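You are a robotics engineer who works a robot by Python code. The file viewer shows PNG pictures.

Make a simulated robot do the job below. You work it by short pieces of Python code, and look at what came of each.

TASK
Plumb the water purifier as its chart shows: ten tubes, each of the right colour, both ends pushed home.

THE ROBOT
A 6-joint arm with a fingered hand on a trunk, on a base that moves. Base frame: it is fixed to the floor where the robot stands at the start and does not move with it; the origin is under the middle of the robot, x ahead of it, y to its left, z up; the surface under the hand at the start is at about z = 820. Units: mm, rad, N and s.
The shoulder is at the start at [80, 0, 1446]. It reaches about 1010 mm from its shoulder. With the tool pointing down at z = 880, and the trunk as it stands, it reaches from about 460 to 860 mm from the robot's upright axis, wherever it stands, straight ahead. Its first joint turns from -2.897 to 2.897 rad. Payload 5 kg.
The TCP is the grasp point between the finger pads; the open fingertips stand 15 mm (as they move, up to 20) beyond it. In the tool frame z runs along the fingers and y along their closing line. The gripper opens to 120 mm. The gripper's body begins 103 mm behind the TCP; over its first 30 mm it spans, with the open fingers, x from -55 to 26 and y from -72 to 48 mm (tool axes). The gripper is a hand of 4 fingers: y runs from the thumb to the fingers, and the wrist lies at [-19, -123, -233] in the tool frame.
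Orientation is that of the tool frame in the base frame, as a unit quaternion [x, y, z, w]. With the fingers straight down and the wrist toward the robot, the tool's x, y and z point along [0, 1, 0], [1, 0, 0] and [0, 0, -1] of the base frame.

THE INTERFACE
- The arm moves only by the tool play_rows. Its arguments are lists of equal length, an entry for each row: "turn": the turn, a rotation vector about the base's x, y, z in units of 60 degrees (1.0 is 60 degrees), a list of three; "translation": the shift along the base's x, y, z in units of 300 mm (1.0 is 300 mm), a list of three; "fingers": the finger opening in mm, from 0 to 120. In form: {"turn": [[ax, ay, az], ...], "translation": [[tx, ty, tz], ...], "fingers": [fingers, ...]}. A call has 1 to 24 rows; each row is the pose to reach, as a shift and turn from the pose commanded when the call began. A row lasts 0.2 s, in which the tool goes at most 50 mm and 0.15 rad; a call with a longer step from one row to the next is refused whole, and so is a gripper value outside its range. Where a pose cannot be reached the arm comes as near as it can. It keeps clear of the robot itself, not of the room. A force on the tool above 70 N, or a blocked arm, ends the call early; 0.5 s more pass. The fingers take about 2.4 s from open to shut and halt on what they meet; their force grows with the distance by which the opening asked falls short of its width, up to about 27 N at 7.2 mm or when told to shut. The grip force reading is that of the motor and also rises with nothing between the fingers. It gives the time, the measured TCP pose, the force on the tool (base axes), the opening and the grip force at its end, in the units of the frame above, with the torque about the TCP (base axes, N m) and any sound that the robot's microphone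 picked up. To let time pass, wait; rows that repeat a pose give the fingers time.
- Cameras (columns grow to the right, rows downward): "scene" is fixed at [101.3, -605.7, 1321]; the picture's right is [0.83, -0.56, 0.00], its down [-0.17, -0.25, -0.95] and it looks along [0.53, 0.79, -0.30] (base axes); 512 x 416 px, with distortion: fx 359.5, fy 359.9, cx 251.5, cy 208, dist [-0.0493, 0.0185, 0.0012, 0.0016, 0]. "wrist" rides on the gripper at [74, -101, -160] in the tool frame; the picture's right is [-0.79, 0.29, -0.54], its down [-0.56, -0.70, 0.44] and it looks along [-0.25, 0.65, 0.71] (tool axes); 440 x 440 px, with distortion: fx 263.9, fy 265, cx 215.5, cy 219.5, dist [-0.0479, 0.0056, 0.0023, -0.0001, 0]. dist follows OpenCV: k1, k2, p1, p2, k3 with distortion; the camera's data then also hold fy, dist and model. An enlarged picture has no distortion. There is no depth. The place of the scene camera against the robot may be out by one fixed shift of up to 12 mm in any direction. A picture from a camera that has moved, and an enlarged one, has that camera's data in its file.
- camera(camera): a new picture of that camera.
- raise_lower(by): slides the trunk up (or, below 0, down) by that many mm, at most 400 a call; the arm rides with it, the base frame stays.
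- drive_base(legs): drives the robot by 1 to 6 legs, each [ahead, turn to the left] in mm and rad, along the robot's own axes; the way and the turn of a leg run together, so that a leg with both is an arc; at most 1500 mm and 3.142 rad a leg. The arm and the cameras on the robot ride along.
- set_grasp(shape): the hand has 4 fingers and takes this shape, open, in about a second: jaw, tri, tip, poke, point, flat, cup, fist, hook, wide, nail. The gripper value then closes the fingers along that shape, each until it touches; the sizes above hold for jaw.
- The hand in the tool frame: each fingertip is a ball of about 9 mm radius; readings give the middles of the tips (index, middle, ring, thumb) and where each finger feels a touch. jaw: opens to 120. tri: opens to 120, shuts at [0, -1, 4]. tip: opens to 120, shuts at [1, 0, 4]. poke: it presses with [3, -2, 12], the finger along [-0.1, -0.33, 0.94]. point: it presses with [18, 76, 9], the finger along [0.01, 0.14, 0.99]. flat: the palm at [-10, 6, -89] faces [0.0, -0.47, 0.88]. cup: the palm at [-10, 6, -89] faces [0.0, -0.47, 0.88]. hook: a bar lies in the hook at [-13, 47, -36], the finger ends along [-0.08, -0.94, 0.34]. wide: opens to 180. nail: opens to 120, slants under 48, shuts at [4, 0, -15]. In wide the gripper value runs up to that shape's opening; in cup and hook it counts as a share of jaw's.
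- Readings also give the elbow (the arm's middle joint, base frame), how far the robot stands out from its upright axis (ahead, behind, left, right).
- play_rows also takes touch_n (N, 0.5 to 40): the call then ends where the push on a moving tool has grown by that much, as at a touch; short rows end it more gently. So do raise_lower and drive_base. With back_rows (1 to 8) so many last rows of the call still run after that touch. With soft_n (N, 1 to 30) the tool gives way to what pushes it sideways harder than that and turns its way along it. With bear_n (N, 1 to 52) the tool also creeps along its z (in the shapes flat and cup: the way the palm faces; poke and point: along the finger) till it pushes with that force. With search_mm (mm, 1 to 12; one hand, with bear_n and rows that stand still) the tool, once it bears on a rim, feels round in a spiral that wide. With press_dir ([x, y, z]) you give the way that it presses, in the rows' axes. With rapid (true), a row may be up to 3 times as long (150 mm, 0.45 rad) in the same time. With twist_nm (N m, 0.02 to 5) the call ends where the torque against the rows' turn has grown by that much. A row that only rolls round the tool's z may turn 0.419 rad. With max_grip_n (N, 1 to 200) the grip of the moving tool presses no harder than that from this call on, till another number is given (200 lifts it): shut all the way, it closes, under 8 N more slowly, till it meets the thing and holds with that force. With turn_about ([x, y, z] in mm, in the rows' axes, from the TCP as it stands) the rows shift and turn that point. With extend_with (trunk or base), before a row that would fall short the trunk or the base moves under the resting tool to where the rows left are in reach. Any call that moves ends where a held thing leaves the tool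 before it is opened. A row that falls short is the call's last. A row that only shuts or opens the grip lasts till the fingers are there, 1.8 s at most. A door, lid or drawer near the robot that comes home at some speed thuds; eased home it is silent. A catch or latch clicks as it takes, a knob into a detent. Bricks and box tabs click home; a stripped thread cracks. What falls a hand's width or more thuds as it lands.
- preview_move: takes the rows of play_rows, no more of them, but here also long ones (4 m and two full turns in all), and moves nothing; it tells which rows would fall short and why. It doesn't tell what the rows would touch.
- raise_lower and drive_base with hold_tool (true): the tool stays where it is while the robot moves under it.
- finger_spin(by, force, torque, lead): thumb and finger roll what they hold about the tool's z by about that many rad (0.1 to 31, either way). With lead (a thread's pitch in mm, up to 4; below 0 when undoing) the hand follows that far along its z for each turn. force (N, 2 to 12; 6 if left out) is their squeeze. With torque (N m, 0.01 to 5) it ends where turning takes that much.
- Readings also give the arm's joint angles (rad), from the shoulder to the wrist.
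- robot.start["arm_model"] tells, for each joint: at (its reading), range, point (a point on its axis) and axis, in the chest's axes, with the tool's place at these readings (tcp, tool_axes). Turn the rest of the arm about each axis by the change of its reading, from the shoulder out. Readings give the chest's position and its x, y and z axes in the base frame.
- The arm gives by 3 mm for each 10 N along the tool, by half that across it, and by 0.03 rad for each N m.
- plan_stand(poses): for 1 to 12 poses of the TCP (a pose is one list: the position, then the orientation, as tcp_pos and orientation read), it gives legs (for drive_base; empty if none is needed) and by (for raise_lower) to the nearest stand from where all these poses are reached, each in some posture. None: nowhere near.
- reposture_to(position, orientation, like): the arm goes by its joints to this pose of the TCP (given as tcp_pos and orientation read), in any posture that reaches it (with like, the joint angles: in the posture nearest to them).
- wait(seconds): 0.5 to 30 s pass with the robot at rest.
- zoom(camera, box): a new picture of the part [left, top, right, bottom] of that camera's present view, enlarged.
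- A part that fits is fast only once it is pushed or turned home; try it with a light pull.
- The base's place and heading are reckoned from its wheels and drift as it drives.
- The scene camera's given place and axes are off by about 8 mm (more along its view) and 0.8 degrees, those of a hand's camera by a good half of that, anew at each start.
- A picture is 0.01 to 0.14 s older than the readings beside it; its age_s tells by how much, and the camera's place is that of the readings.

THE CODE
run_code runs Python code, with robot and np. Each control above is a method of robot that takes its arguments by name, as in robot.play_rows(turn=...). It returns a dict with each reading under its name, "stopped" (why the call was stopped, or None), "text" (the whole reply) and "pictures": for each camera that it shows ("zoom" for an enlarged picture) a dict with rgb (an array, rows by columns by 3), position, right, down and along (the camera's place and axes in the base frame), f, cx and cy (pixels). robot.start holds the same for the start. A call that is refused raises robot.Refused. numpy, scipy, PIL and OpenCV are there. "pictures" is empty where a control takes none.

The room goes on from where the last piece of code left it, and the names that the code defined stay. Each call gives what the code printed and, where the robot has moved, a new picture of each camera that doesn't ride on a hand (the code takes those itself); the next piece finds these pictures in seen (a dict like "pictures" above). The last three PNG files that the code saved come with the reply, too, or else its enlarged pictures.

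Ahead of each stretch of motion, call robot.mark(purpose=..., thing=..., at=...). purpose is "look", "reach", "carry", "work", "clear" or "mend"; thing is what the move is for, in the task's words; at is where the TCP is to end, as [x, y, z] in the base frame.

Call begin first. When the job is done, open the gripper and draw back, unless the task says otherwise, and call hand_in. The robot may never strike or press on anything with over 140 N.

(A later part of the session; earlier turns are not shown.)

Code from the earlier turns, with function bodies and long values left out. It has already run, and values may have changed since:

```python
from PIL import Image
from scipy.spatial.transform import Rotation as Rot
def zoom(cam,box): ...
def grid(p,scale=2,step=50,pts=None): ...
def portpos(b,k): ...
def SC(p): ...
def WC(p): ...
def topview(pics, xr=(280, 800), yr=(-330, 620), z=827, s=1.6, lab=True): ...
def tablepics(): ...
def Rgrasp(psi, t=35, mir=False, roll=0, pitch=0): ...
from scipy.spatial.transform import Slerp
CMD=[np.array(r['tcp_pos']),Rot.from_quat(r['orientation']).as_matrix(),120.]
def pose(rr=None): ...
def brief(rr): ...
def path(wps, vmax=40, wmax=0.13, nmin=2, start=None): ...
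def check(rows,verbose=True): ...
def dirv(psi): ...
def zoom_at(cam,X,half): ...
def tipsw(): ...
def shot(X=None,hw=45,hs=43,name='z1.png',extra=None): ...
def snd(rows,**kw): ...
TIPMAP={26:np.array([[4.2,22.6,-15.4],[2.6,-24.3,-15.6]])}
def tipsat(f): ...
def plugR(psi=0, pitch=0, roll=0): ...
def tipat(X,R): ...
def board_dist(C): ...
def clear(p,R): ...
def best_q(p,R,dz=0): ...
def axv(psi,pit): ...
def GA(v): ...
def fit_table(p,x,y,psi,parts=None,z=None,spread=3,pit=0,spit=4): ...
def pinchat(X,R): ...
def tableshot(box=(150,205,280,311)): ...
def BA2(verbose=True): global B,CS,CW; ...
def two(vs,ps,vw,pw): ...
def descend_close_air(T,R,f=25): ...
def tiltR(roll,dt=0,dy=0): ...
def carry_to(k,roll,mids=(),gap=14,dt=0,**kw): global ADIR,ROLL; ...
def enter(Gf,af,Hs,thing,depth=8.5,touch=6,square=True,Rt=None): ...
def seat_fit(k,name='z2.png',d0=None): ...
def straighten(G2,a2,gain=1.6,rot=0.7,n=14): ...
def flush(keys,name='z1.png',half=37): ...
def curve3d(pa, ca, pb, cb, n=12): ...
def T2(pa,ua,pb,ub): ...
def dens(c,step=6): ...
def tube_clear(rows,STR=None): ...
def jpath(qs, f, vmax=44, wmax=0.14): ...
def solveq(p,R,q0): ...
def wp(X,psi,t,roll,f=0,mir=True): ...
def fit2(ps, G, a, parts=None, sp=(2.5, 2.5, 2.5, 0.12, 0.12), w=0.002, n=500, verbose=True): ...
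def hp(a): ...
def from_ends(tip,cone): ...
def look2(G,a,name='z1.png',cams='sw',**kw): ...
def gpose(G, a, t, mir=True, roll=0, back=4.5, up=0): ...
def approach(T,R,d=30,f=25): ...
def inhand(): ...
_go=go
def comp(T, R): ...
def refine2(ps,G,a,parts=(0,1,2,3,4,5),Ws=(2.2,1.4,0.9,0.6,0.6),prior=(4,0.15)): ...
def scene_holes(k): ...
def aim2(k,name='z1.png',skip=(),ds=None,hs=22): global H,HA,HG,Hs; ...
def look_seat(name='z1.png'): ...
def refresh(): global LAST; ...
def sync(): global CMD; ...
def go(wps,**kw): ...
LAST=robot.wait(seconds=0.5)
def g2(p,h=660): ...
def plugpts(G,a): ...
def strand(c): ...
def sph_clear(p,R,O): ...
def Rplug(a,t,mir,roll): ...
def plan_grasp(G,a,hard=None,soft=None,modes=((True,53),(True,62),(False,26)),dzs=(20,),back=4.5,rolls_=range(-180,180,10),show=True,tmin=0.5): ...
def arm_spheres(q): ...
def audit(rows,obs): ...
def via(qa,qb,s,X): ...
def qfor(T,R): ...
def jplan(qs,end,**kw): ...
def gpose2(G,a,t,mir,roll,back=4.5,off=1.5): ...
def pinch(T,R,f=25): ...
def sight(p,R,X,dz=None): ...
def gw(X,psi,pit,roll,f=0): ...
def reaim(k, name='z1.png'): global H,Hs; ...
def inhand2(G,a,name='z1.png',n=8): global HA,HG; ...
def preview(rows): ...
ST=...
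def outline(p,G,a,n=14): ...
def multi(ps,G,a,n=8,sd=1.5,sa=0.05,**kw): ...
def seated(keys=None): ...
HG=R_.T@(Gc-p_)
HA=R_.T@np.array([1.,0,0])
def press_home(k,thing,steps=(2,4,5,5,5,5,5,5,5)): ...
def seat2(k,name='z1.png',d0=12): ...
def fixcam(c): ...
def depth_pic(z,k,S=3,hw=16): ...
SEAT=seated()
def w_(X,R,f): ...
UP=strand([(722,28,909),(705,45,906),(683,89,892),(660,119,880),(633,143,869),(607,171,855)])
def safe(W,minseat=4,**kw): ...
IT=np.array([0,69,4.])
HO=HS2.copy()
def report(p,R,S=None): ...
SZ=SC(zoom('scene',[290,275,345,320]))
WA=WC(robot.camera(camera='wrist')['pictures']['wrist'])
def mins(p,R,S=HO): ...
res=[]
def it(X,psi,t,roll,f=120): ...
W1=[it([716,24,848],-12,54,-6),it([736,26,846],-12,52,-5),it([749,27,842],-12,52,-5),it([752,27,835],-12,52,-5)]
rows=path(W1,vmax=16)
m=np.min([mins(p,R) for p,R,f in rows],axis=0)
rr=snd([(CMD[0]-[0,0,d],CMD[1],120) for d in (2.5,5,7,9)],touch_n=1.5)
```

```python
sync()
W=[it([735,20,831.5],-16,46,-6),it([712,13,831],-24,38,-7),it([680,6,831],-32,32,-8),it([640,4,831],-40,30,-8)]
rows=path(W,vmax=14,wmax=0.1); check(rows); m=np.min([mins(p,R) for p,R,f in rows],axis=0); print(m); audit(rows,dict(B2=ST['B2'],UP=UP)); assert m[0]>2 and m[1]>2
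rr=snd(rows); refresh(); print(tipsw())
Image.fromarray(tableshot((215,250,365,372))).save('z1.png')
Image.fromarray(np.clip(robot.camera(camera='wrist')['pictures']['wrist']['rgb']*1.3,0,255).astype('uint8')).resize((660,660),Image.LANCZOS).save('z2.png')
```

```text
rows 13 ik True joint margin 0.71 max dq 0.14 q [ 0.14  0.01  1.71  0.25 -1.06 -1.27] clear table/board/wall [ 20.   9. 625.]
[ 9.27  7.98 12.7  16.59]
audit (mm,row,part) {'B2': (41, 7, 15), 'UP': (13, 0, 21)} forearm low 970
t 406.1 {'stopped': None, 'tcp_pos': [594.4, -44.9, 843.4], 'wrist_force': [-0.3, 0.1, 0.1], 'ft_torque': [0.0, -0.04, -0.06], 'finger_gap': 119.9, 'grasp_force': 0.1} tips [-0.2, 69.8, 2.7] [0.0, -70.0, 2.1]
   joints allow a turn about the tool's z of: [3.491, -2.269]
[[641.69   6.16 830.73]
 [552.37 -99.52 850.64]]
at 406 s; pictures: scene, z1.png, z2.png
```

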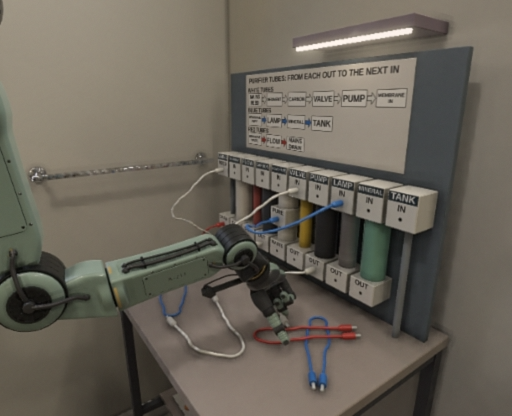

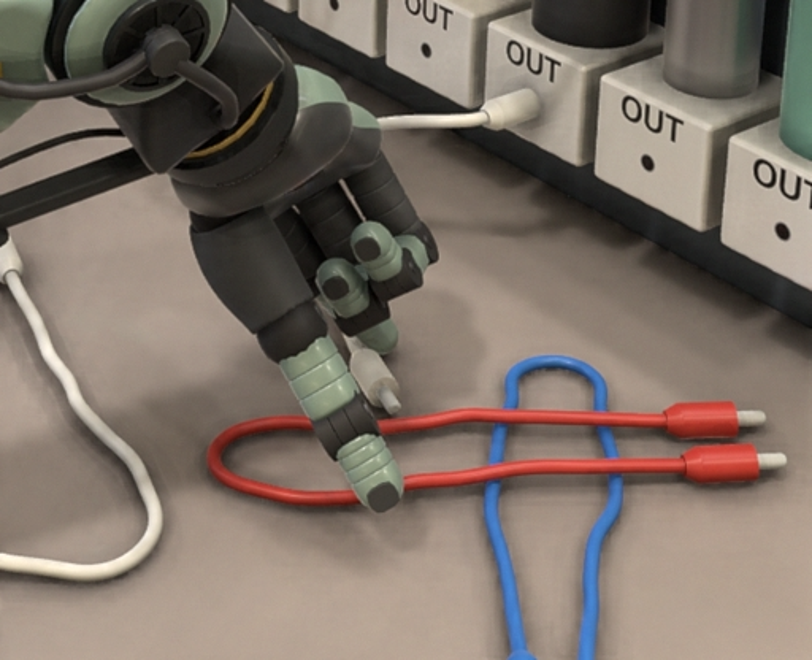

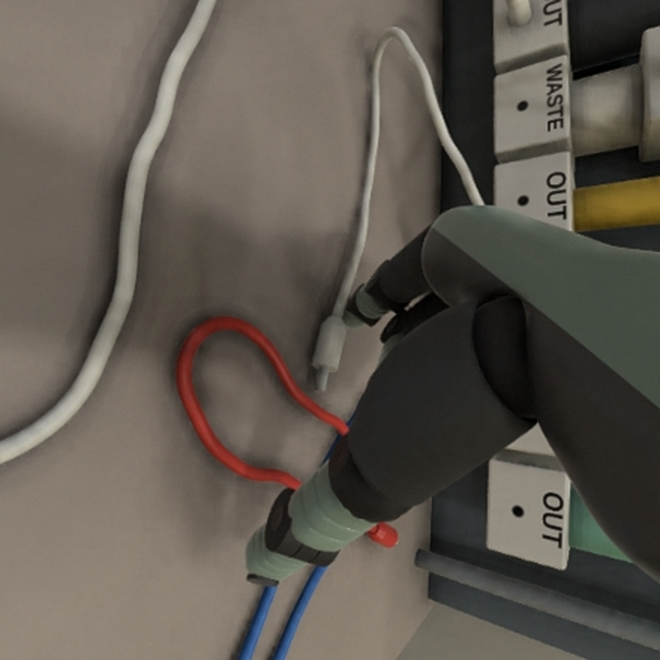

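```python
SZ=SC(zoom('scene',[262,303,305,338])); WZ=WC(zoom('wrist',[175,185,265,275]))
v,sc=fit_table(SZ,622,-8,-105,spread=5); print(v,sc); v2,sc=fit_table(WZ,*v[:3],spread=3); print(v2,sc); G,a=multi([SZ,WZ],*GA(v2))
T,R=gpose2(np.r_[G[:2],827.8],axv(hp(a)[0],0),54,True,1,back=4.5,off=2.5); print(clear(T,R),best_q(T,R,20),(T+tipsat(25)@R.T))
```

```text
[ 620.29  -11.68 -107.58   -0.27] 0.8246043092641644
[ 619.42  -12.09 -105.42   -1.03] 0.8153761583429784
    [106, 107] [620.71 -11.93 826.9 ] [-109.4    1.7] tip z 827.8
    [106, 107] [620.71 -11.93 826.9 ] [-109.4    1.7] tip z 827.8
    [105, 107] [620.71 -11.93 826.9 ] [-109.4    1.7] tip z 827.8
(np.float64(0.6791328112706196), np.float64(52.14956744611567), np.float64(444.5418141924946)) ([-0.37, 0.41, 0.88, -1.12, -1.4, 0.66], 0.6) [[643.12 -14.77 830.12]
 [599.55  -0.24 830.74]]
at 406 s; pictures: z1.png
```

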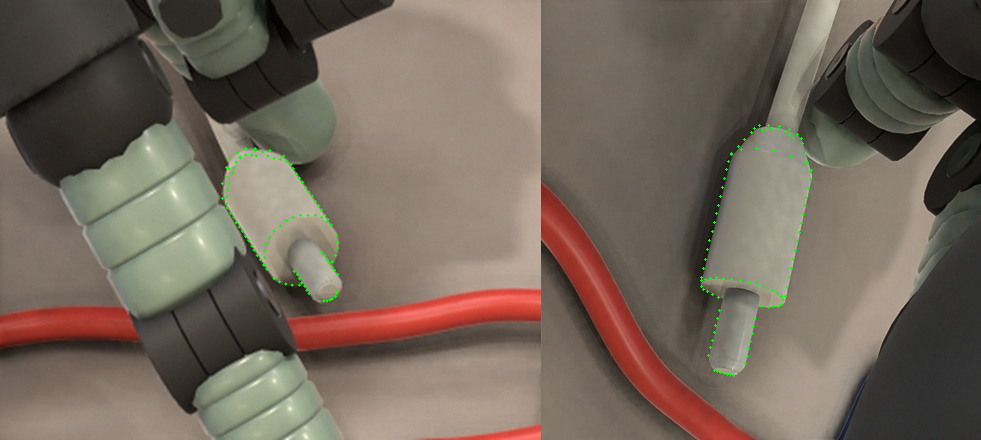

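```python
TIPMAP[120]=[[0,69,3.5],[0,-70,2.1]]; print({k:np.round(v_).tolist() for k,v_ in sorted(TIPMAP.items())})
Rg=Rgrasp(-99,54,True,1); p_,R_=pose(); sl=Slerp([0,1],Rot.from_matrix([R_,Rg])); X0=tipsw()[0]; X1=np.array([644.5,-8,838.]); n=13; rows=[]
for i in range(1,n+1):
    s=i/n; e=0.5-0.5*np.cos(np.pi*s); R=sl(e).as_matrix(); f=float(np.interp(s,[0,0.85,1],[120,27,27])); fl=float(np.interp(s-0.08,[0,0.85,1],[120,27,27]))
    X=X0+(X1-X0)*e+[0,0,7*np.sin(np.pi*s)**0.7]; rows.append((X-R@tipsat(fl)[0],R,f))
for p,R,f in rows[::2]: print(np.round(p),round(f),(p+tipsat(f)@R.T).round(0).tolist(),'seat %.0f up %.0f'%(sph_clear(p,R,SEAT)[0],sph_clear(p,R,UP)[0]))
check(rows); print(max(np.linalg.norm(rows[i+1][0]-rows[i][0]) for i in range(n-1)),max(Rot.from_matrix(rows[i+1][1]@rows[i][1].T).magnitude() for i in range(n-1)))
```

```text
{0: [[4.0, 10.0, -15.0], [3.0, -11.0, -16.0]], 26: [[4.0, 23.0, -15.0], [3.0, -24.0, -16.0]], 42: [[3.0, 30.0, -16.0], [2.0, -31.0, -16.0]], 48: [[3.0, 33.0, -16.0], [2.0, -34.0, -15.0]], 54: [[2.0, 36.0, -10.0], [1.0, -37.0, -11.0]], 66: [[-0.0, 41.0, 0.0], [0.0, -42.0, -1.0]], 72: [[0.0, 44.0, 4.0], [0.0, -45.0, 3.0]], 120: [[0.0, 69.0, 4.0], [0.0, -70.0, 2.0]]}
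[596. -44. 846.] 112 [[639.0, 3.0, 834.0], [554.0, -94.0, 853.0]] seat 78 up 79
[597. -34. 849.] 95 [[639.0, 1.0, 837.0], [556.0, -73.0, 855.0]] seat 72 up 68
[597. -22. 850.] 78 [[639.0, -1.0, 840.0], [557.0, -48.0, 854.0]] seat 67 up 55
[602. -12. 848.] 61 [[638.0, 2.0, 846.0], [562.0, -19.0, 856.0]] seat 58 up 38
[609. -16. 839.] 44 [[640.0, -1.0, 846.0], [576.0, -5.0, 849.0]] seat 46 up 21
[616. -19. 835.] 27 [[640.0, -7.0, 841.0], [592.0, -3.0, 842.0]] seat 31 up 11
[619. -19. 832.] 27 [[644.0, -8.0, 838.0], [597.0, -1.0, 839.0]] seat 26 up 9
rows 13 ik True joint margin 0.72 max dq 0.24 q [-0.38  0.29  1.09 -1.13 -1.28  0.51] clear table/board/wall [  8.  62. 456.]
6.8230371374748335 0.13133665078080048
at 406 s; pictures: none, as the robot has not moved
```

```python
rows=[]
for i in range(1,n+1):
    s=i/n; e=0.5-0.5*np.cos(np.pi*s); R=sl(e).as_matrix(); f=float(np.interp(s,[0,0.85,1],[120,27,27]))
    X=X0+(X1-X0)*e+[0,0,4*np.sin(np.pi*s)**0.7]; rows.append((X-R@tipsat(f+1.5)[0],R,f))
robot.mark(purpose='reach',thing='white tube for MEMBRANE IN',at=T.tolist())
rr=snd(rows); refresh(); print(tipsw(),pose()[0]-CMD[0])
G,a=multi([SC(zoom_at('scene',G+8*a,22)),WC(zoom_at('wrist',G+4*a,45))],G,a,sd=2.5,n=12)
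```

```text
t 409.2 {'stopped': None, 'tcp_pos': [618.4, -18.0, 831.3], 'wrist_force': [-0.3, 0.0, 0.3], 'ft_torque': [-0.04, 0.0, -0.02], 'finger_gap': 28.0, 'grasp_force': 0.2} tips [4.0, 22.0, -14.7] [3.1, -24.3, -16.8]
   joints allow a turn about the tool's z of: [0.524, -1.92]
[[642.64  -7.46 836.15]
 [597.1    1.1  837.47]] [-0.09  0.99 -1.28]
    [143, 68] [619.66 -16.84 826.9 ] [-107.9   -0.1] tip z 826.9
    [143, 68] [619.66 -16.84 826.9 ] [-107.9   -0.1] tip z 826.9
    [121, 53] [619.86 -15.45 827.16] [-107.    -1.1] tip z 826.6
at 409 s; pictures: scene, z1.png
```

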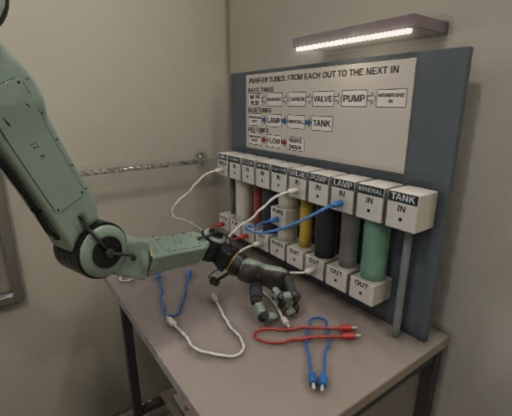

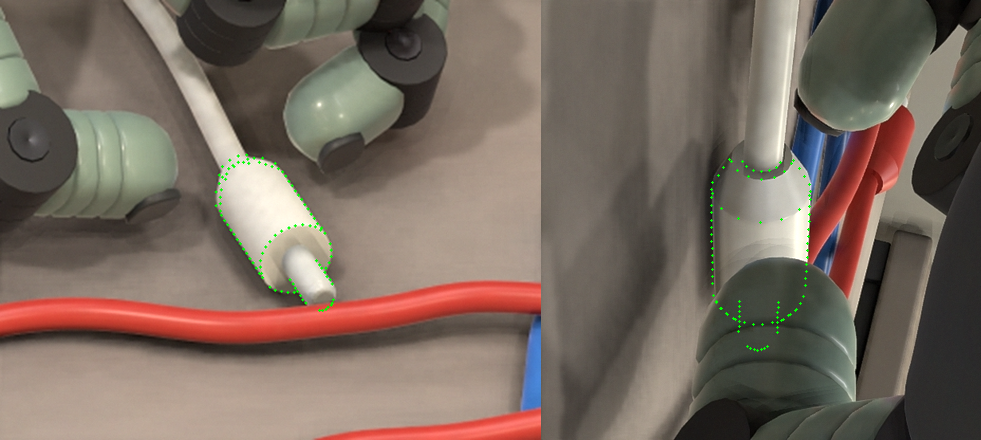

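```python
def pinch_flat(G,psi,t=54,roll=1,back=4,z=830.3,f=25,mir=True):
    R=Rgrasp(psi,t,mir,roll); T=pinchat(np.r_[(G-back*dirv(psi))[:2],z],R); Tc,Rc=comp(T,R)
    rr=_go([(Tc+[0,0,3],Rc,f),(Tc,Rc,f)],vmax=12,quiet=True); brief(rr); print('tips z',tipsw()[:,2])
    F=np.array(rr['wrist_force'])
    if np.linalg.norm(F)>9: raise RuntimeError('presses on something')
    Tc=Tc+[0,0,max(0,F[2]-1.5)*0.4]
    rr=snd([(Tc,Rc,0)]*2,max_grip_n=5); return T,R
def lift2(thing,at,G,a,T,d=(0,0,1),h=(4,12,22,32)):
    robot.mark(purpose='carry',thing=thing,at=list(map(float,at))); p0=CMD[0].copy(); R0_=CMD[1]
    rr=snd([(p0,R0_,0)]+[(p0+np.array(d)*s,R0_,0) for s in h],max_grip_n=200); sync()
    if rr['stopped'] or rr['grasp_force']<20: print('!!! poor grip')
    return inhand2(G+pose()[0]-T,a)
T,R=pinch_flat(G,-105)
G,a=lift2('white tube to MEMBRANE IN',portpos(B,'U4')-[30,0,0],G,a,T,d=(-0.6,-0.15,0.8))
```

```text
t 410.3 {'stopped': None, 'tcp_pos': [618.0, -27.4, 824.5], 'wrist_force': [-0.2, 0.1, 0.4], 'ft_torque': [-0.02, 0.02, 0.01], 'finger_gap': 25.3, 'grasp_force': 0.1} tips [4.0, 22.1, -13.7] [3.6, -21.9, -17.2]
   joints allow a turn about the tool's z of: [0.349, -1.745]
tips z [829.6  831.41]
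t 412.1 {'stopped': None, 'tcp_pos': [617.9, -27.2, 824.6], 'wrist_force': [-0.2, 0.5, 0.0], 'ft_torque': [0.0, -0.01, -0.02], 'finger_gap': 9.3, 'grasp_force': 2.6} tips [5.2, 10.7, -13.3] [2.9, -18.7, -16.8]
   mean force: [0.02, 0.19, 0.25] | touch: [[6.4, 4.6, -13.0], -, -, [4.3, -9.2, -15.0]] | joints allow a turn about the tool's z of: [0.349, -1.745]
t 413.6 {'stopped': None, 'tcp_pos': [598.8, -32.1, 849.4], 'wrist_force': [-0.1, -0.2, 0.4], 'ft_torque': [-0.01, 0.01, -0.01], 'finger_gap': 7.7, 'grasp_force': 11.7} tips [5.2, 10.7, -13.3] [3.4, -17.3, -17.4]
   touch: [[3.4, 4.9, -12.1], -, -, [2.7, -9.0, -10.2]] | joints allow a turn about the tool's z of: [0.698, -2.094]
!!! poor grip
    [112, 54] [ 4.51 -1.65 -9.77] [53.07 -2.15]
    [112, 53] [ 4.52 -1.65 -9.77] [53.07 -2.14]
    [113, 51] [ 4.53 -1.64 -9.77] [53.11 -2.1 ]
at 414 s; pictures: scene, z1.png
```

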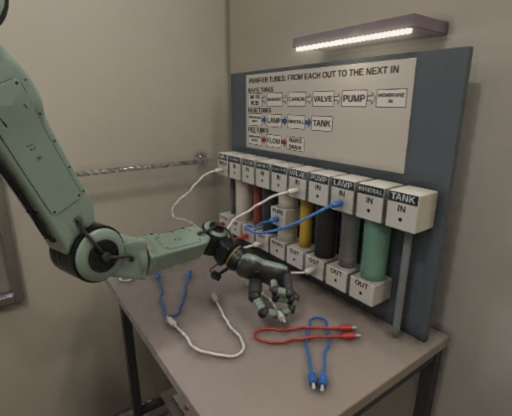

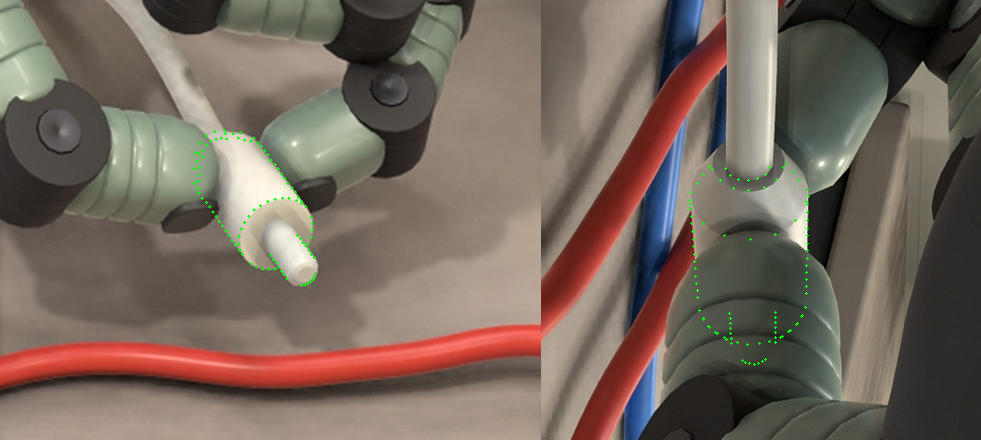

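```python
print([l for l in LAST['text'].split('\n') if 'squeez' in l or 'grip' in l])
rr=snd([(CMD[0],CMD[1],0)]*3,max_grip_n=27); print(rr['text'][:900])
```

```text
[]
t 414.3 {'stopped': None, 'tcp_pos': [598.5, -31.9, 849.3], 'wrist_force': [-0.3, 1.4, 0.4], 'ft_torque': [0.0, 0.0, 0.0], 'finger_gap': 7.7, 'grasp_force': 11.8} tips [5.2, 10.7, -13.3] [3.4, -17.3, -17.4]
   mean force: [0.32, 0.14, -0.3] | touch: [[2.7, 4.6, -11.6], -, -, [3.5, -8.8, -10.3]] | joints allow a turn about the tool's z of: [0.698, -2.094]
time: 414.3
tcp_pos: [598.5, -31.9, 849.3]
orientation: [0.708, 0.54, -0.357, 0.282]
wrist_force: [-0.3, 1.4, 0.4]
mean force: [0.32, 0.14, -0.3]
ft_torque: [0.0, 0.0, 0.0]
finger_gap: 7.7
grasp_force: 11.8
shape: nail
fingertips: [[5.2, 10.7, -13.3], [-10.9, -3.1, -70.3], [-32.5, -4.8, -78.3], [3.4, -17.3, -17.4]]
touch: [[2.7, 4.6, -11.6], -, -, [3.5, -8.8, -10.3]]
joint angles: [-0.368, 0.265, 0.0, 1.168, -1.107, -1.398, 0.487]
elbow: [213.1, 52.1, 1082.2]
joints allow a turn about the tool's z of: [0.698, -2.094]
trunk travel left (down, up): [-747.0, 93.0]
robot x, y, heading: [-0.5, 0.0, -0.003]
stands out: [672.0, 296.0, 338.0, 338.0]
chest position: [-0.6, 0.1, 1467.4]
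chest axes: [[1.0, 0.0, 0.0], [0.0, 1.0, -0.0001], [0.0, 0.0001, 1.0]]
at 414 s; pictures: scene
```

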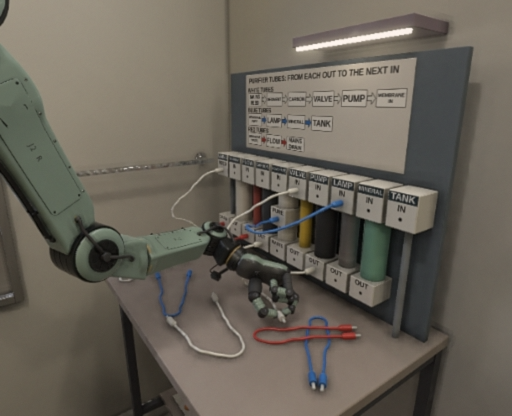

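```python
rr=snd([(CMD[0],CMD[1],3.2)]*2,max_grip_n=200)
```

```text
t 415.0 {'stopped': None, 'tcp_pos': [598.5, -32.0, 849.3], 'wrist_force': [0.5, -0.2, -0.6], 'ft_torque': [-0.03, -0.05, 0.0], 'finger_gap': 7.5, 'grasp_force': 8.1} tips [5.2, 10.7, -13.3] [3.4, -17.3, -17.4]
   mean force: [-0.01, 0.1, -0.51] | touch: [[5.2, 5.1, -13.1], -, -, [3.7, -8.4, -12.8]] | joints allow a turn about the tool's z of: [0.698, -2.094]
at 415 s; pictures: scene
```

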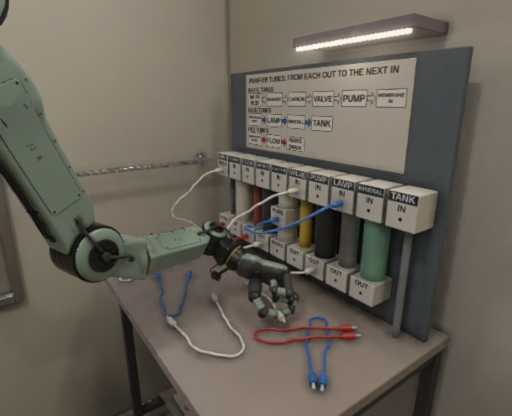

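```python
rr=snd([(CMD[0],CMD[1],0)]*3)
```

```text
t 415.8 {'stopped': None, 'tcp_pos': [598.4, -32.0, 849.3], 'wrist_force': [0.8, -0.2, -0.7], 'ft_torque': [0.01, 0.0, -0.02], 'finger_gap': 7.3, 'grasp_force': 12.5} tips [4.8, 11.6, -13.6] [2.6, -15.6, -16.7]
   mean force: [-0.12, 0.03, -0.21] | touch: [[3.7, 5.3, -12.0], -, -, [3.9, -8.6, -12.6]] | joints allow a turn about the tool's z of: [0.698, -2.094]
at 416 s; pictures: scene
```

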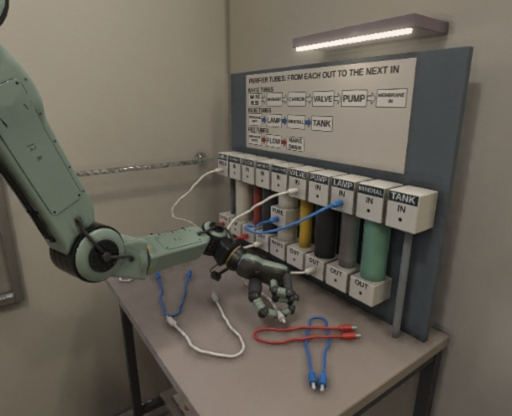

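```python
import inspect
print({k:(np.array(v).shape) for k,v in ST.items()})
sc=robot.camera(camera='scene')['pictures']['scene']; wc=robot.camera(camera='wrist')['pictures']['wrist']
grid(sc,2).save('a.png')
z=zoom('scene',[120,130,330,300]); Image.fromarray(np.clip(z['rgb']*1.3,0,255).astype('uint8')).resize((1024,832),Image.BICUBIC).save('b.png')
grid(wc,2).save('c.png')
```

```text
(pics, xr=(280, 800), yr=(-330, 620), z=827, s=1.6, lab=True)
{'B2': (85, 4), 'W5f': (49, 4), 'W5b': (36, 4), 'W3': (89, 4), 'R2': (88, 4)}
at 416 s; pictures: a.png, b.png, c.png
```

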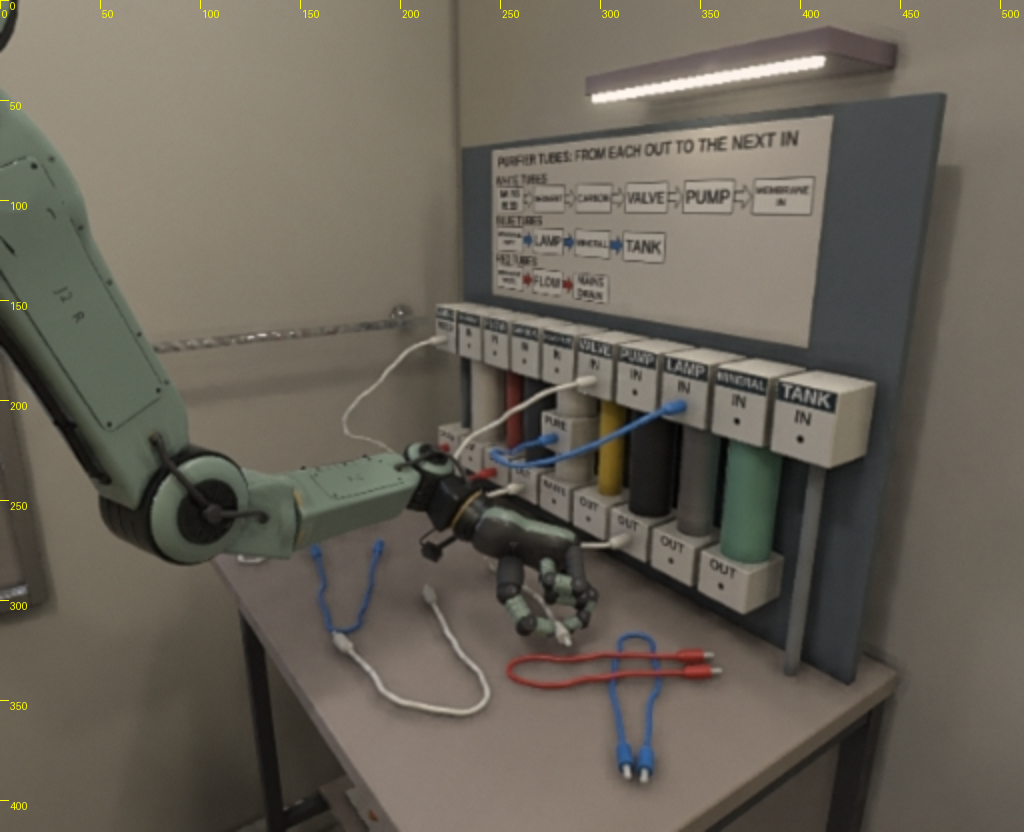

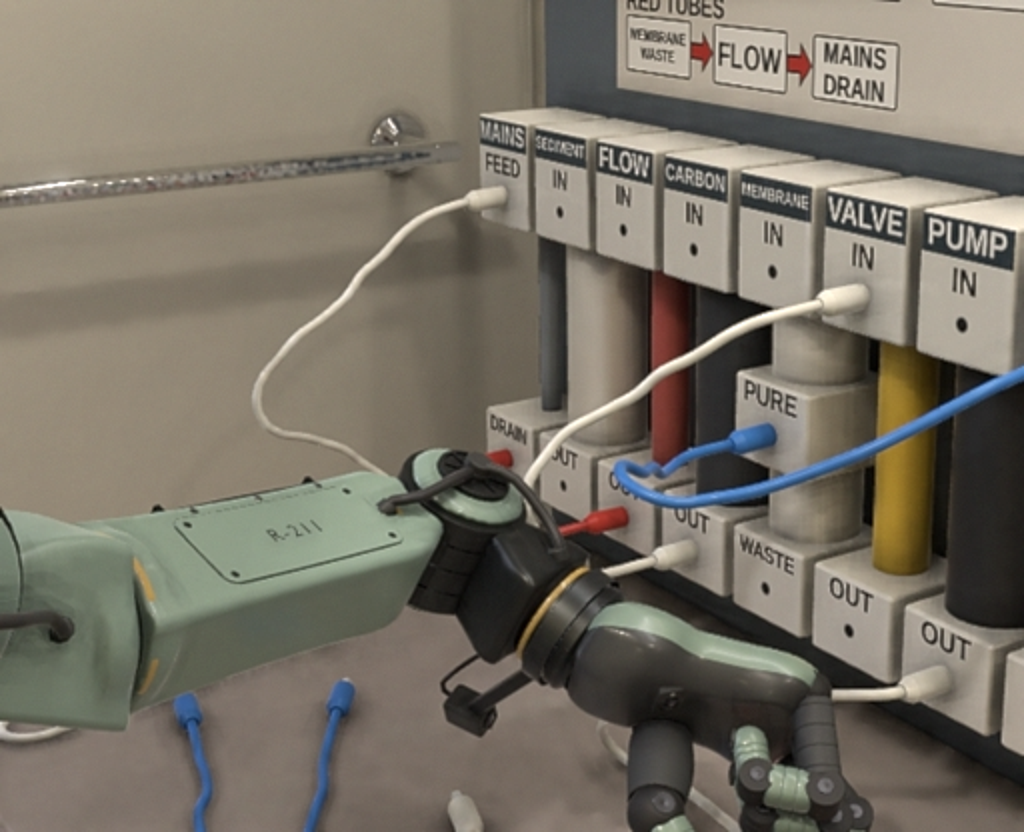

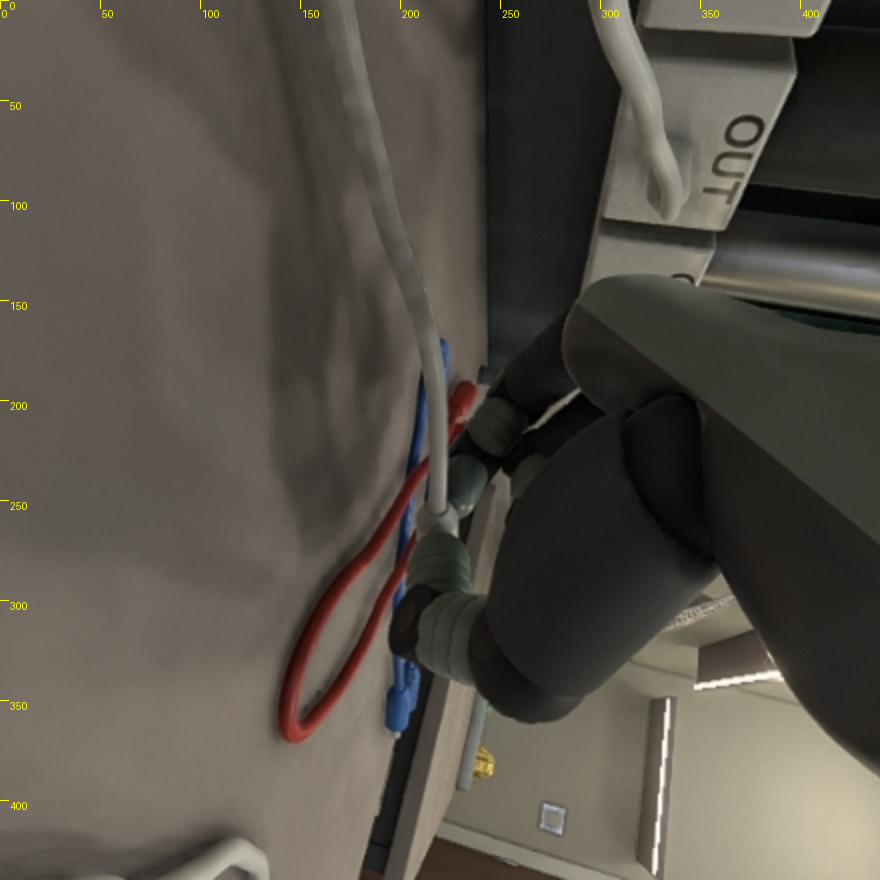

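```python
refresh(); p_,R_=pose(); G=p_+R_@HG; a=R_@HA; print(G,hp(a)); 
for r in range(-60,61,10):
    print(r, round(np.degrees(Rot.from_matrix(plugR(*hp(a),r)@R_.T).magnitude()),1),end='; ')
print()
H=portpos(B,'U4'); obs={k:ST[k] for k in ('B2','W3')}; obs['seat']=seated()
for roll in (-70,-60,-50,-40,-30,-20,0):
    Ri=tiltR(roll,0); T0=tipat(H-[14,0,0],Ri); T1=tipat(H+[15,0,0],Ri)
    print(roll,np.round(clear(T1,Ri),1),[ (k,round(sph_clear(T1,Ri,o)[0])) for k,o in obs.items()],best_q(T0,Ri,20),best_q(T1,Ri,20),sight(T0,Ri,H-[20,0,0]))
print(ST['B2'][::8,:3].round(0)); print(ST['W3'][::8,:3].round(0))
```

```text
[600.22 -21.41 851.23] (-107.1710773035279, 0.9210835296633605)
-60 60.8; -50 50.8; -40 40.8; -30 30.8; -20 20.8; -10 10.8; 0 0.8; 10 9.2; 20 19.2; 30 29.2; 40 39.2; 50 49.2; 60 59.2; 
-70 [230.3   2.9 290.1] [('B2', 55), ('W3', 65), ('seat', 52)] ([-0.54, 0.53, 1.61, -0.55, -1.63, -2.02], 0.38) ([-0.52, 0.58, 1.51, -0.54, -1.58, -2.01], 0.43) 17(1)
-60 [238.1   2.9 321.5] [('B2', 62), ('W3', 59), ('seat', 55)] ([-0.49, 0.51, 1.69, -0.39, -1.63, -1.97], 0.38) ([-0.47, 0.57, 1.59, -0.38, -1.58, -1.97], 0.43) 14(1)
-50 [247.1   2.9 341.2] [('B2', 69), ('W3', 52), ('seat', 47)] ([-0.44, 0.49, 1.75, -0.23, -1.61, -1.91], 0.39) ([-0.41, 0.55, 1.65, -0.22, -1.57, -1.92], 0.44) 11(1)
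-40 [257.1   2.9 347.6] [('B2', 76), ('W3', 45), ('seat', 40)] ([-0.37, 0.47, 1.81, -0.07, -1.58, -1.85], 0.42) ([-0.35, 0.52, 1.71, -0.05, -1.54, -1.86], 0.47) 8(1)
-30 [267.1   2.9 356.5] [('B2', 82), ('W3', 38), ('seat', 33)] ([-0.31, 0.44, 1.85, 0.1, -1.53, -1.8], 0.47) ([-0.29, 0.5, 1.75, 0.11, -1.49, -1.81], 0.51) 5(1)
-20 [274.    2.9 367.6] [('B2', 86), ('W3', 31), ('seat', 26)] ([-0.24, 0.41, 1.87, 0.27, -1.47, -1.75], 0.54) ([-0.23, 0.47, 1.77, 0.28, -1.43, -1.77], 0.58) -2(5)
0 [284.9   3.6 377.9] [('B2', 94), ('W3', 22), ('seat', 17)] ([-0.12, 0.34, 1.86, 0.61, -1.3, -1.7], 0.71) ([-0.11, 0.4, 1.76, 0.62, -1.27, -1.73], 0.74) -7(5)
[[ 722.  182. 1009.]
 [ 684.  172. 1006.]
 [ 651.  149. 1006.]
 [ 624.  120. 1007.]
 [ 599.   88. 1010.]
 [ 568.   60. 1015.]
 [ 585.   29. 1017.]
 [ 620.   13. 1029.]
 [ 647.   -6. 1053.]
 [ 674.  -24. 1077.]
 [ 704.  -40. 1097.]]
[[ 722.  105. 1110.]
 [ 682.  100. 1105.]
 [ 644.  102. 1094.]
 [ 611.  111. 1073.]
 [ 581.  128. 1049.]
 [ 565.  150. 1020.]
 [ 571.  173.  987.]
 [ 585.  195.  959.]
 [ 617.  213.  941.]
 [ 647.  237.  921.]
 [ 678.  255.  908.]
 [ 717.  259.  909.]]
at 416 s; pictures: none, as the robot has not moved
```

```python
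def endW(k,roll,gap=14,dt=0):
    H=portpos(B,k); Ri=tiltR(roll,dt)
    return [(tipat(H-[gap+14,0,0],Ri),Ri,0),(tipat(H-[gap,0,0],Ri),Ri,0)]
def tlen(rows,k):
    c0=portpos(B,k)-[30,0,0]; return max(np.linalg.norm(p+R@(HG-14*HA)-c0) for p,R,f in rows)
W=[gw((560,-10,872),-100,0,0),gw((515,25,935),-80,0,-10),gw((508,70,1025),-52,0,-28),gw((555,130,1105),-22,0,-42),gw((640,175,1122),-4,0,-48)]+endW('U4',-48)
rows=safe(W,vmax=32,wmax=0.13); audit(rows,obs); print(tlen(rows,'L6')); preview(rows)
```

```text
rows 21 ik True joint margin 0.19 max dq 0.16 q [-0.42  0.48  1.76 -0.2  -1.6  -1.9 ] clear table/board/wall [ 31.  32. 342.]
seated plugs 44.1 board 29.7
audit (mm,row,part) {'B2': (-7, 4, 12), 'W3': (0, 0, 17), 'seat': (44, 0, 4)} forearm low 962
287.0642238377784
preview: every row is in reach
fingertips at the last pose, as now bent (base frame): [[702.0, 191.0, 1102.0], [667.0, 215.0, 1145.0], [674.0, 231.0, 1161.0], [701.0, 176.0, 1125.0]]
at 416 s; pictures: scene
```

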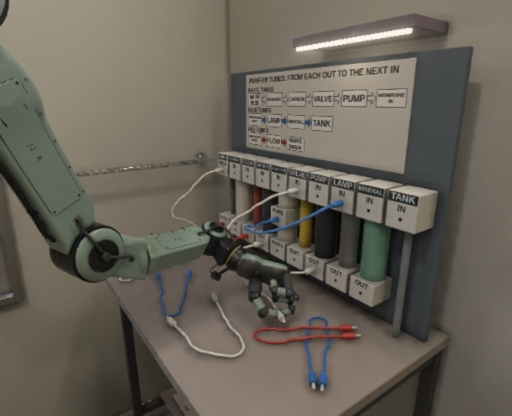

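```python
W=[gw((545,-15,866),-96,0,0),gw((495,18,925),-74,0,-10),gw((495,70,1025),-48,0,-28),gw((550,130,1105),-20,0,-42),gw((640,175,1122),-4,0,-48)]+endW('U4',-48)
rows=safe(W,vmax=32,wmax=0.13); audit(rows,obs); audit(rows[2:],obs); print(tlen(rows,'L6')); preview(rows)
```

```text
rows 21 ik True joint margin 0.19 max dq 0.18 q [-0.42  0.48  1.76 -0.2  -1.6  -1.9 ] clear table/board/wall [ 29.  32. 342.]
seated plugs 46.6 board 29.7
audit (mm,row,part) {'B2': (17, 7, 11), 'W3': (4, 0, 17), 'seat': (47, 0, 4)} forearm low 959
audit (mm,row,part) {'B2': (17, 5, 11), 'W3': (31, 5, 12), 'seat': (51, 18, 5)} forearm low 975
290.4179465625648
preview: every row is in reach
fingertips at the last pose, as now bent (base frame): [[702.0, 191.0, 1102.0], [667.0, 215.0, 1145.0], [674.0, 231.0, 1161.0], [701.0, 176.0, 1125.0]]
at 416 s; pictures: scene
```

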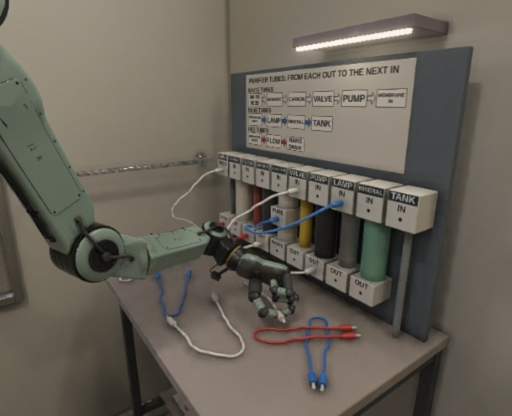

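```python
ROLL=-48; ADIR=np.array([1.,0,0])
robot.mark(purpose='carry',thing='white tube from PUMP OUT: plug to MEMBRANE IN',at=W[-1][0].tolist())
rr=go(W,vmax=32,wmax=0.13); sync()
Gf,af=aim2('U4')
Image.fromarray(tableshot((190,130,370,300))).save('b.png')
```

```text
rows 21 ik True joint margin 0.19 max dq 0.18 q [-0.42  0.48  1.76 -0.2  -1.6  -1.9 ] clear table/board/wall [ 29.  32. 342.]
t 419.4 {'stopped': 'stopped in row 16: the held thing left the tool; the commanded pose is now the measured one', 'tcp_pos': [559.5, 124.8, 1103.2], 'wrist_force': [-0.5, 0.1, 0.2], 'ft_torque': [0.07, 0.0, 0.05], 'finger_gap': 0.0, 'grasp_force': 27.0} tips [5.8, 6.5, -14.9] [2.6, -8.7, -15.9]
   joints allow a turn about the tool's z of: [3.142, -0.349] | heard: thud | stopped in row 16: the held thing left the tool; the commanded pose is now the measured one
Traceback (most recent call last):
  File "code220", line 3, in <module>
    rr=go(W,vmax=32,wmax=0.13); sync()
  File "code143", line 12, in go
    rr=_go(wps,**kw); d=refresh(); e=pose()[0]-CMD[0]
  File "code13", line 59, in go
    if rr['stopped']: raise RuntimeError('stopped: '+str(rr['stopped']))
                      ^^^^^^^^^^^^^^^^^^^^^^^^^^^^^^^^^^^^^^^^^^^^^^^^^^
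RuntimeError: stopped: stopped in row 16: the held thing left the tool; the commanded pose is now the measured one
at 420 s; pictures: scene
```

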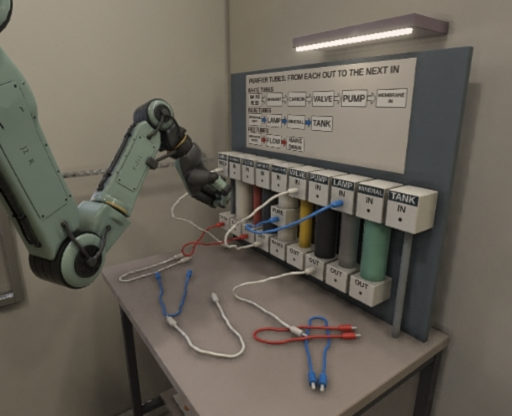

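```python
sync(); print(LAST['text'])
Image.fromarray(tableshot((225,255,365,369))).save('a.png')
ps=tablepics(); topview(ps).save('b.png')
wc=robot.camera(camera='wrist')['pictures']['wrist']; grid(wc,2).save('c.png')
```

```text
time: 419.4
tcp_pos: [559.5, 124.8, 1103.2]
orientation: [-0.028, 0.854, -0.379, 0.355]
wrist_force: [-0.5, 0.1, 0.2]
ft_torque: [0.07, 0.0, 0.05]
finger_gap: 0.0
grasp_force: 27.0
shape: nail
fingertips: [[5.8, 6.5, -14.9], [-11.2, -5.1, -57.6], [-32.6, -9.4, -66.3], [2.6, -8.7, -15.9]]
joint angles: [-0.536, 0.202, 0.0, 2.21, -0.41, -1.808, -1.555]
elbow: [184.2, 58.6, 1075.0]
joints allow a turn about the tool's z of: [3.142, -0.349]
trunk travel left (down, up): [-747.0, 93.0]
robot x, y, heading: [-0.5, 0.0, -0.003]
stands out: [587.0, 296.0, 338.0, 338.0]
chest position: [-1.8, -1.1, 1468.6]
chest axes: [[1.0, 0.0, 0.0017], [0.0, 1.0, 0.0009], [-0.0017, -0.0009, 1.0]]
heard: thud
stopped in row 16: the held thing left the tool; the commanded pose is now the measured one
at 420 s; pictures: a.png, b.png, c.png
```

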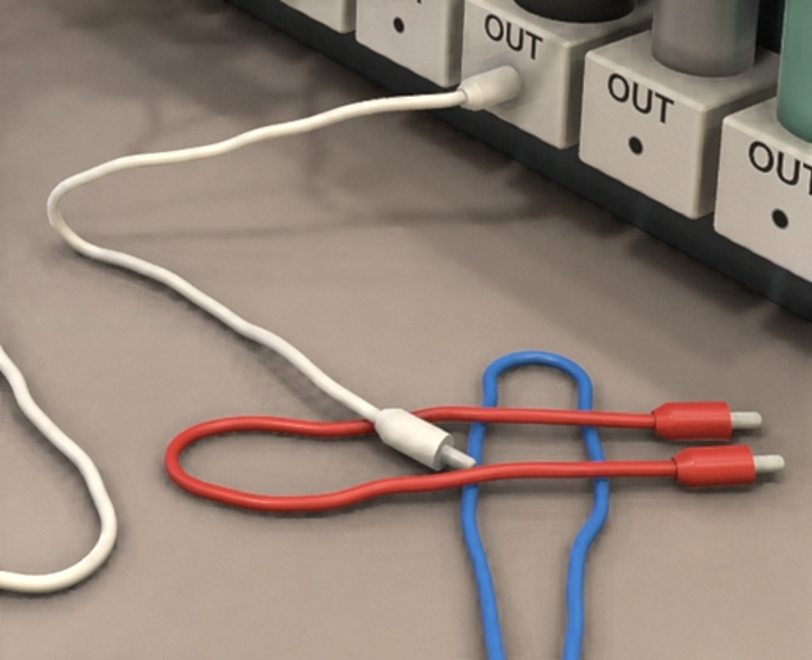

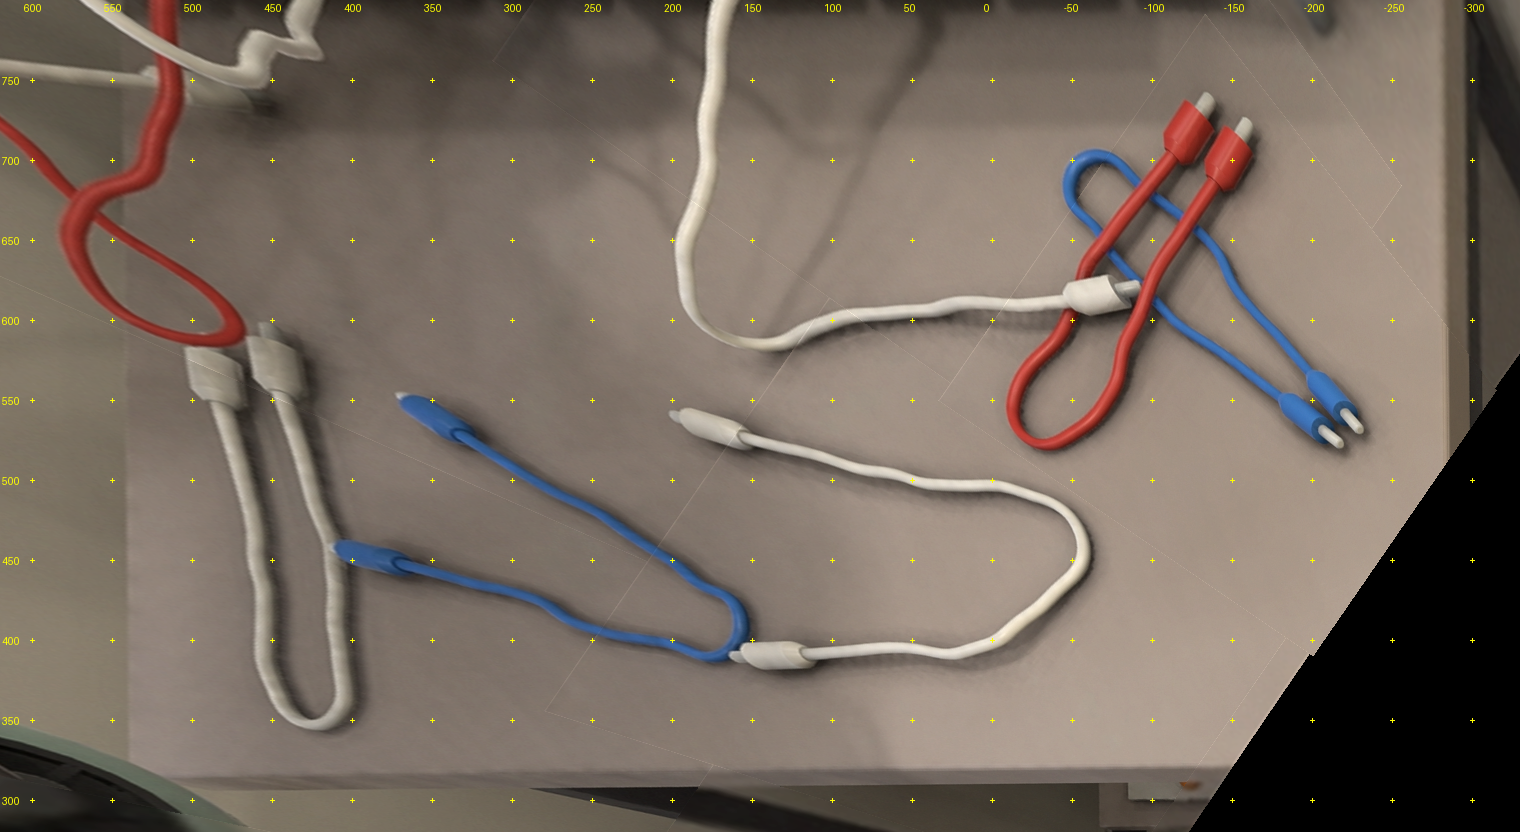

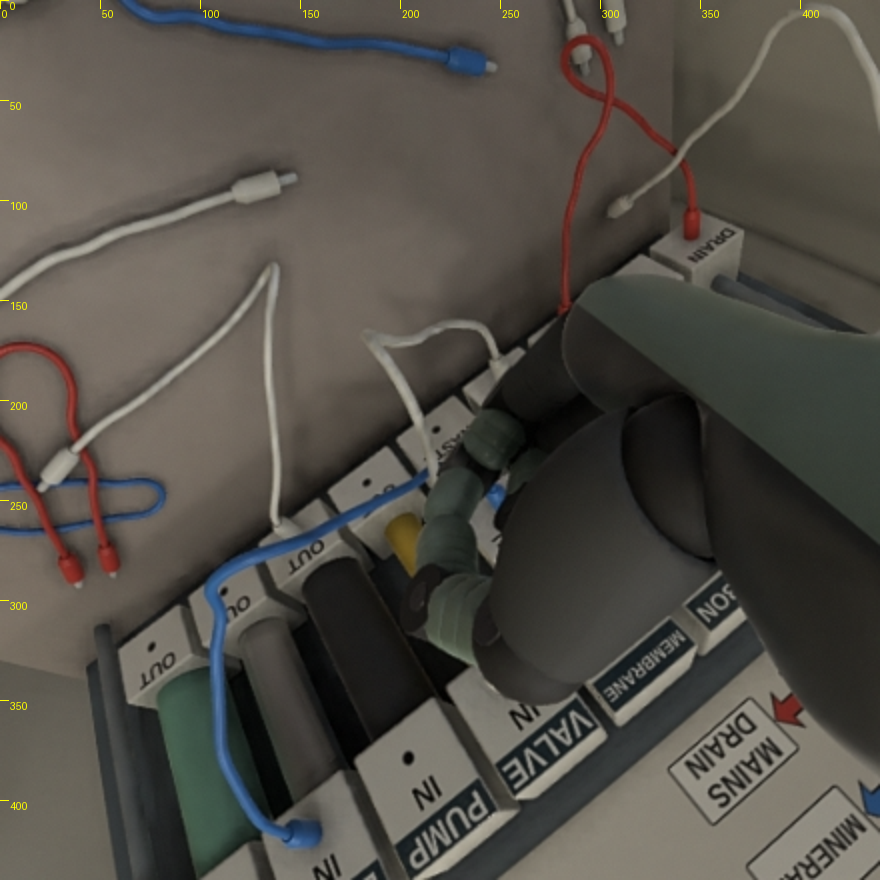

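```python
G0=np.array([611,-68,833.]); 
zs=SC(zoom_at('scene',G0,24)); zw=WC(zoom_at('wrist',G0,37))
grid(zs,2).save('a.png'); grid(zw,2).save('b.png')
a0=np.array([np.cos(np.radians(-86)),np.sin(np.radians(-86)),-0.1]); a0/=np.linalg.norm(a0)
G,a=fit2([zs,zw],G0,a0,sp=(4,4,3,0.12,0.12))
G,a=multi([zs,zw],G,a)
```

```text
plug G [613.1  -65.52 829.19] heading -75.4 pitch -2.8 scores [0.83, 0.94]
    [140, 190] [613.19 -65.48 829.  ] [-74.8  -3.2] tip z 827.3
    [139, 191] [613.19 -65.48 829.  ] [-74.9  -3.2] tip z 827.3
    [140, 190] [613.19 -65.47 829.  ] [-74.8  -3.2] tip z 827.3
at 420 s; pictures: a.png, b.png, z1.png
```

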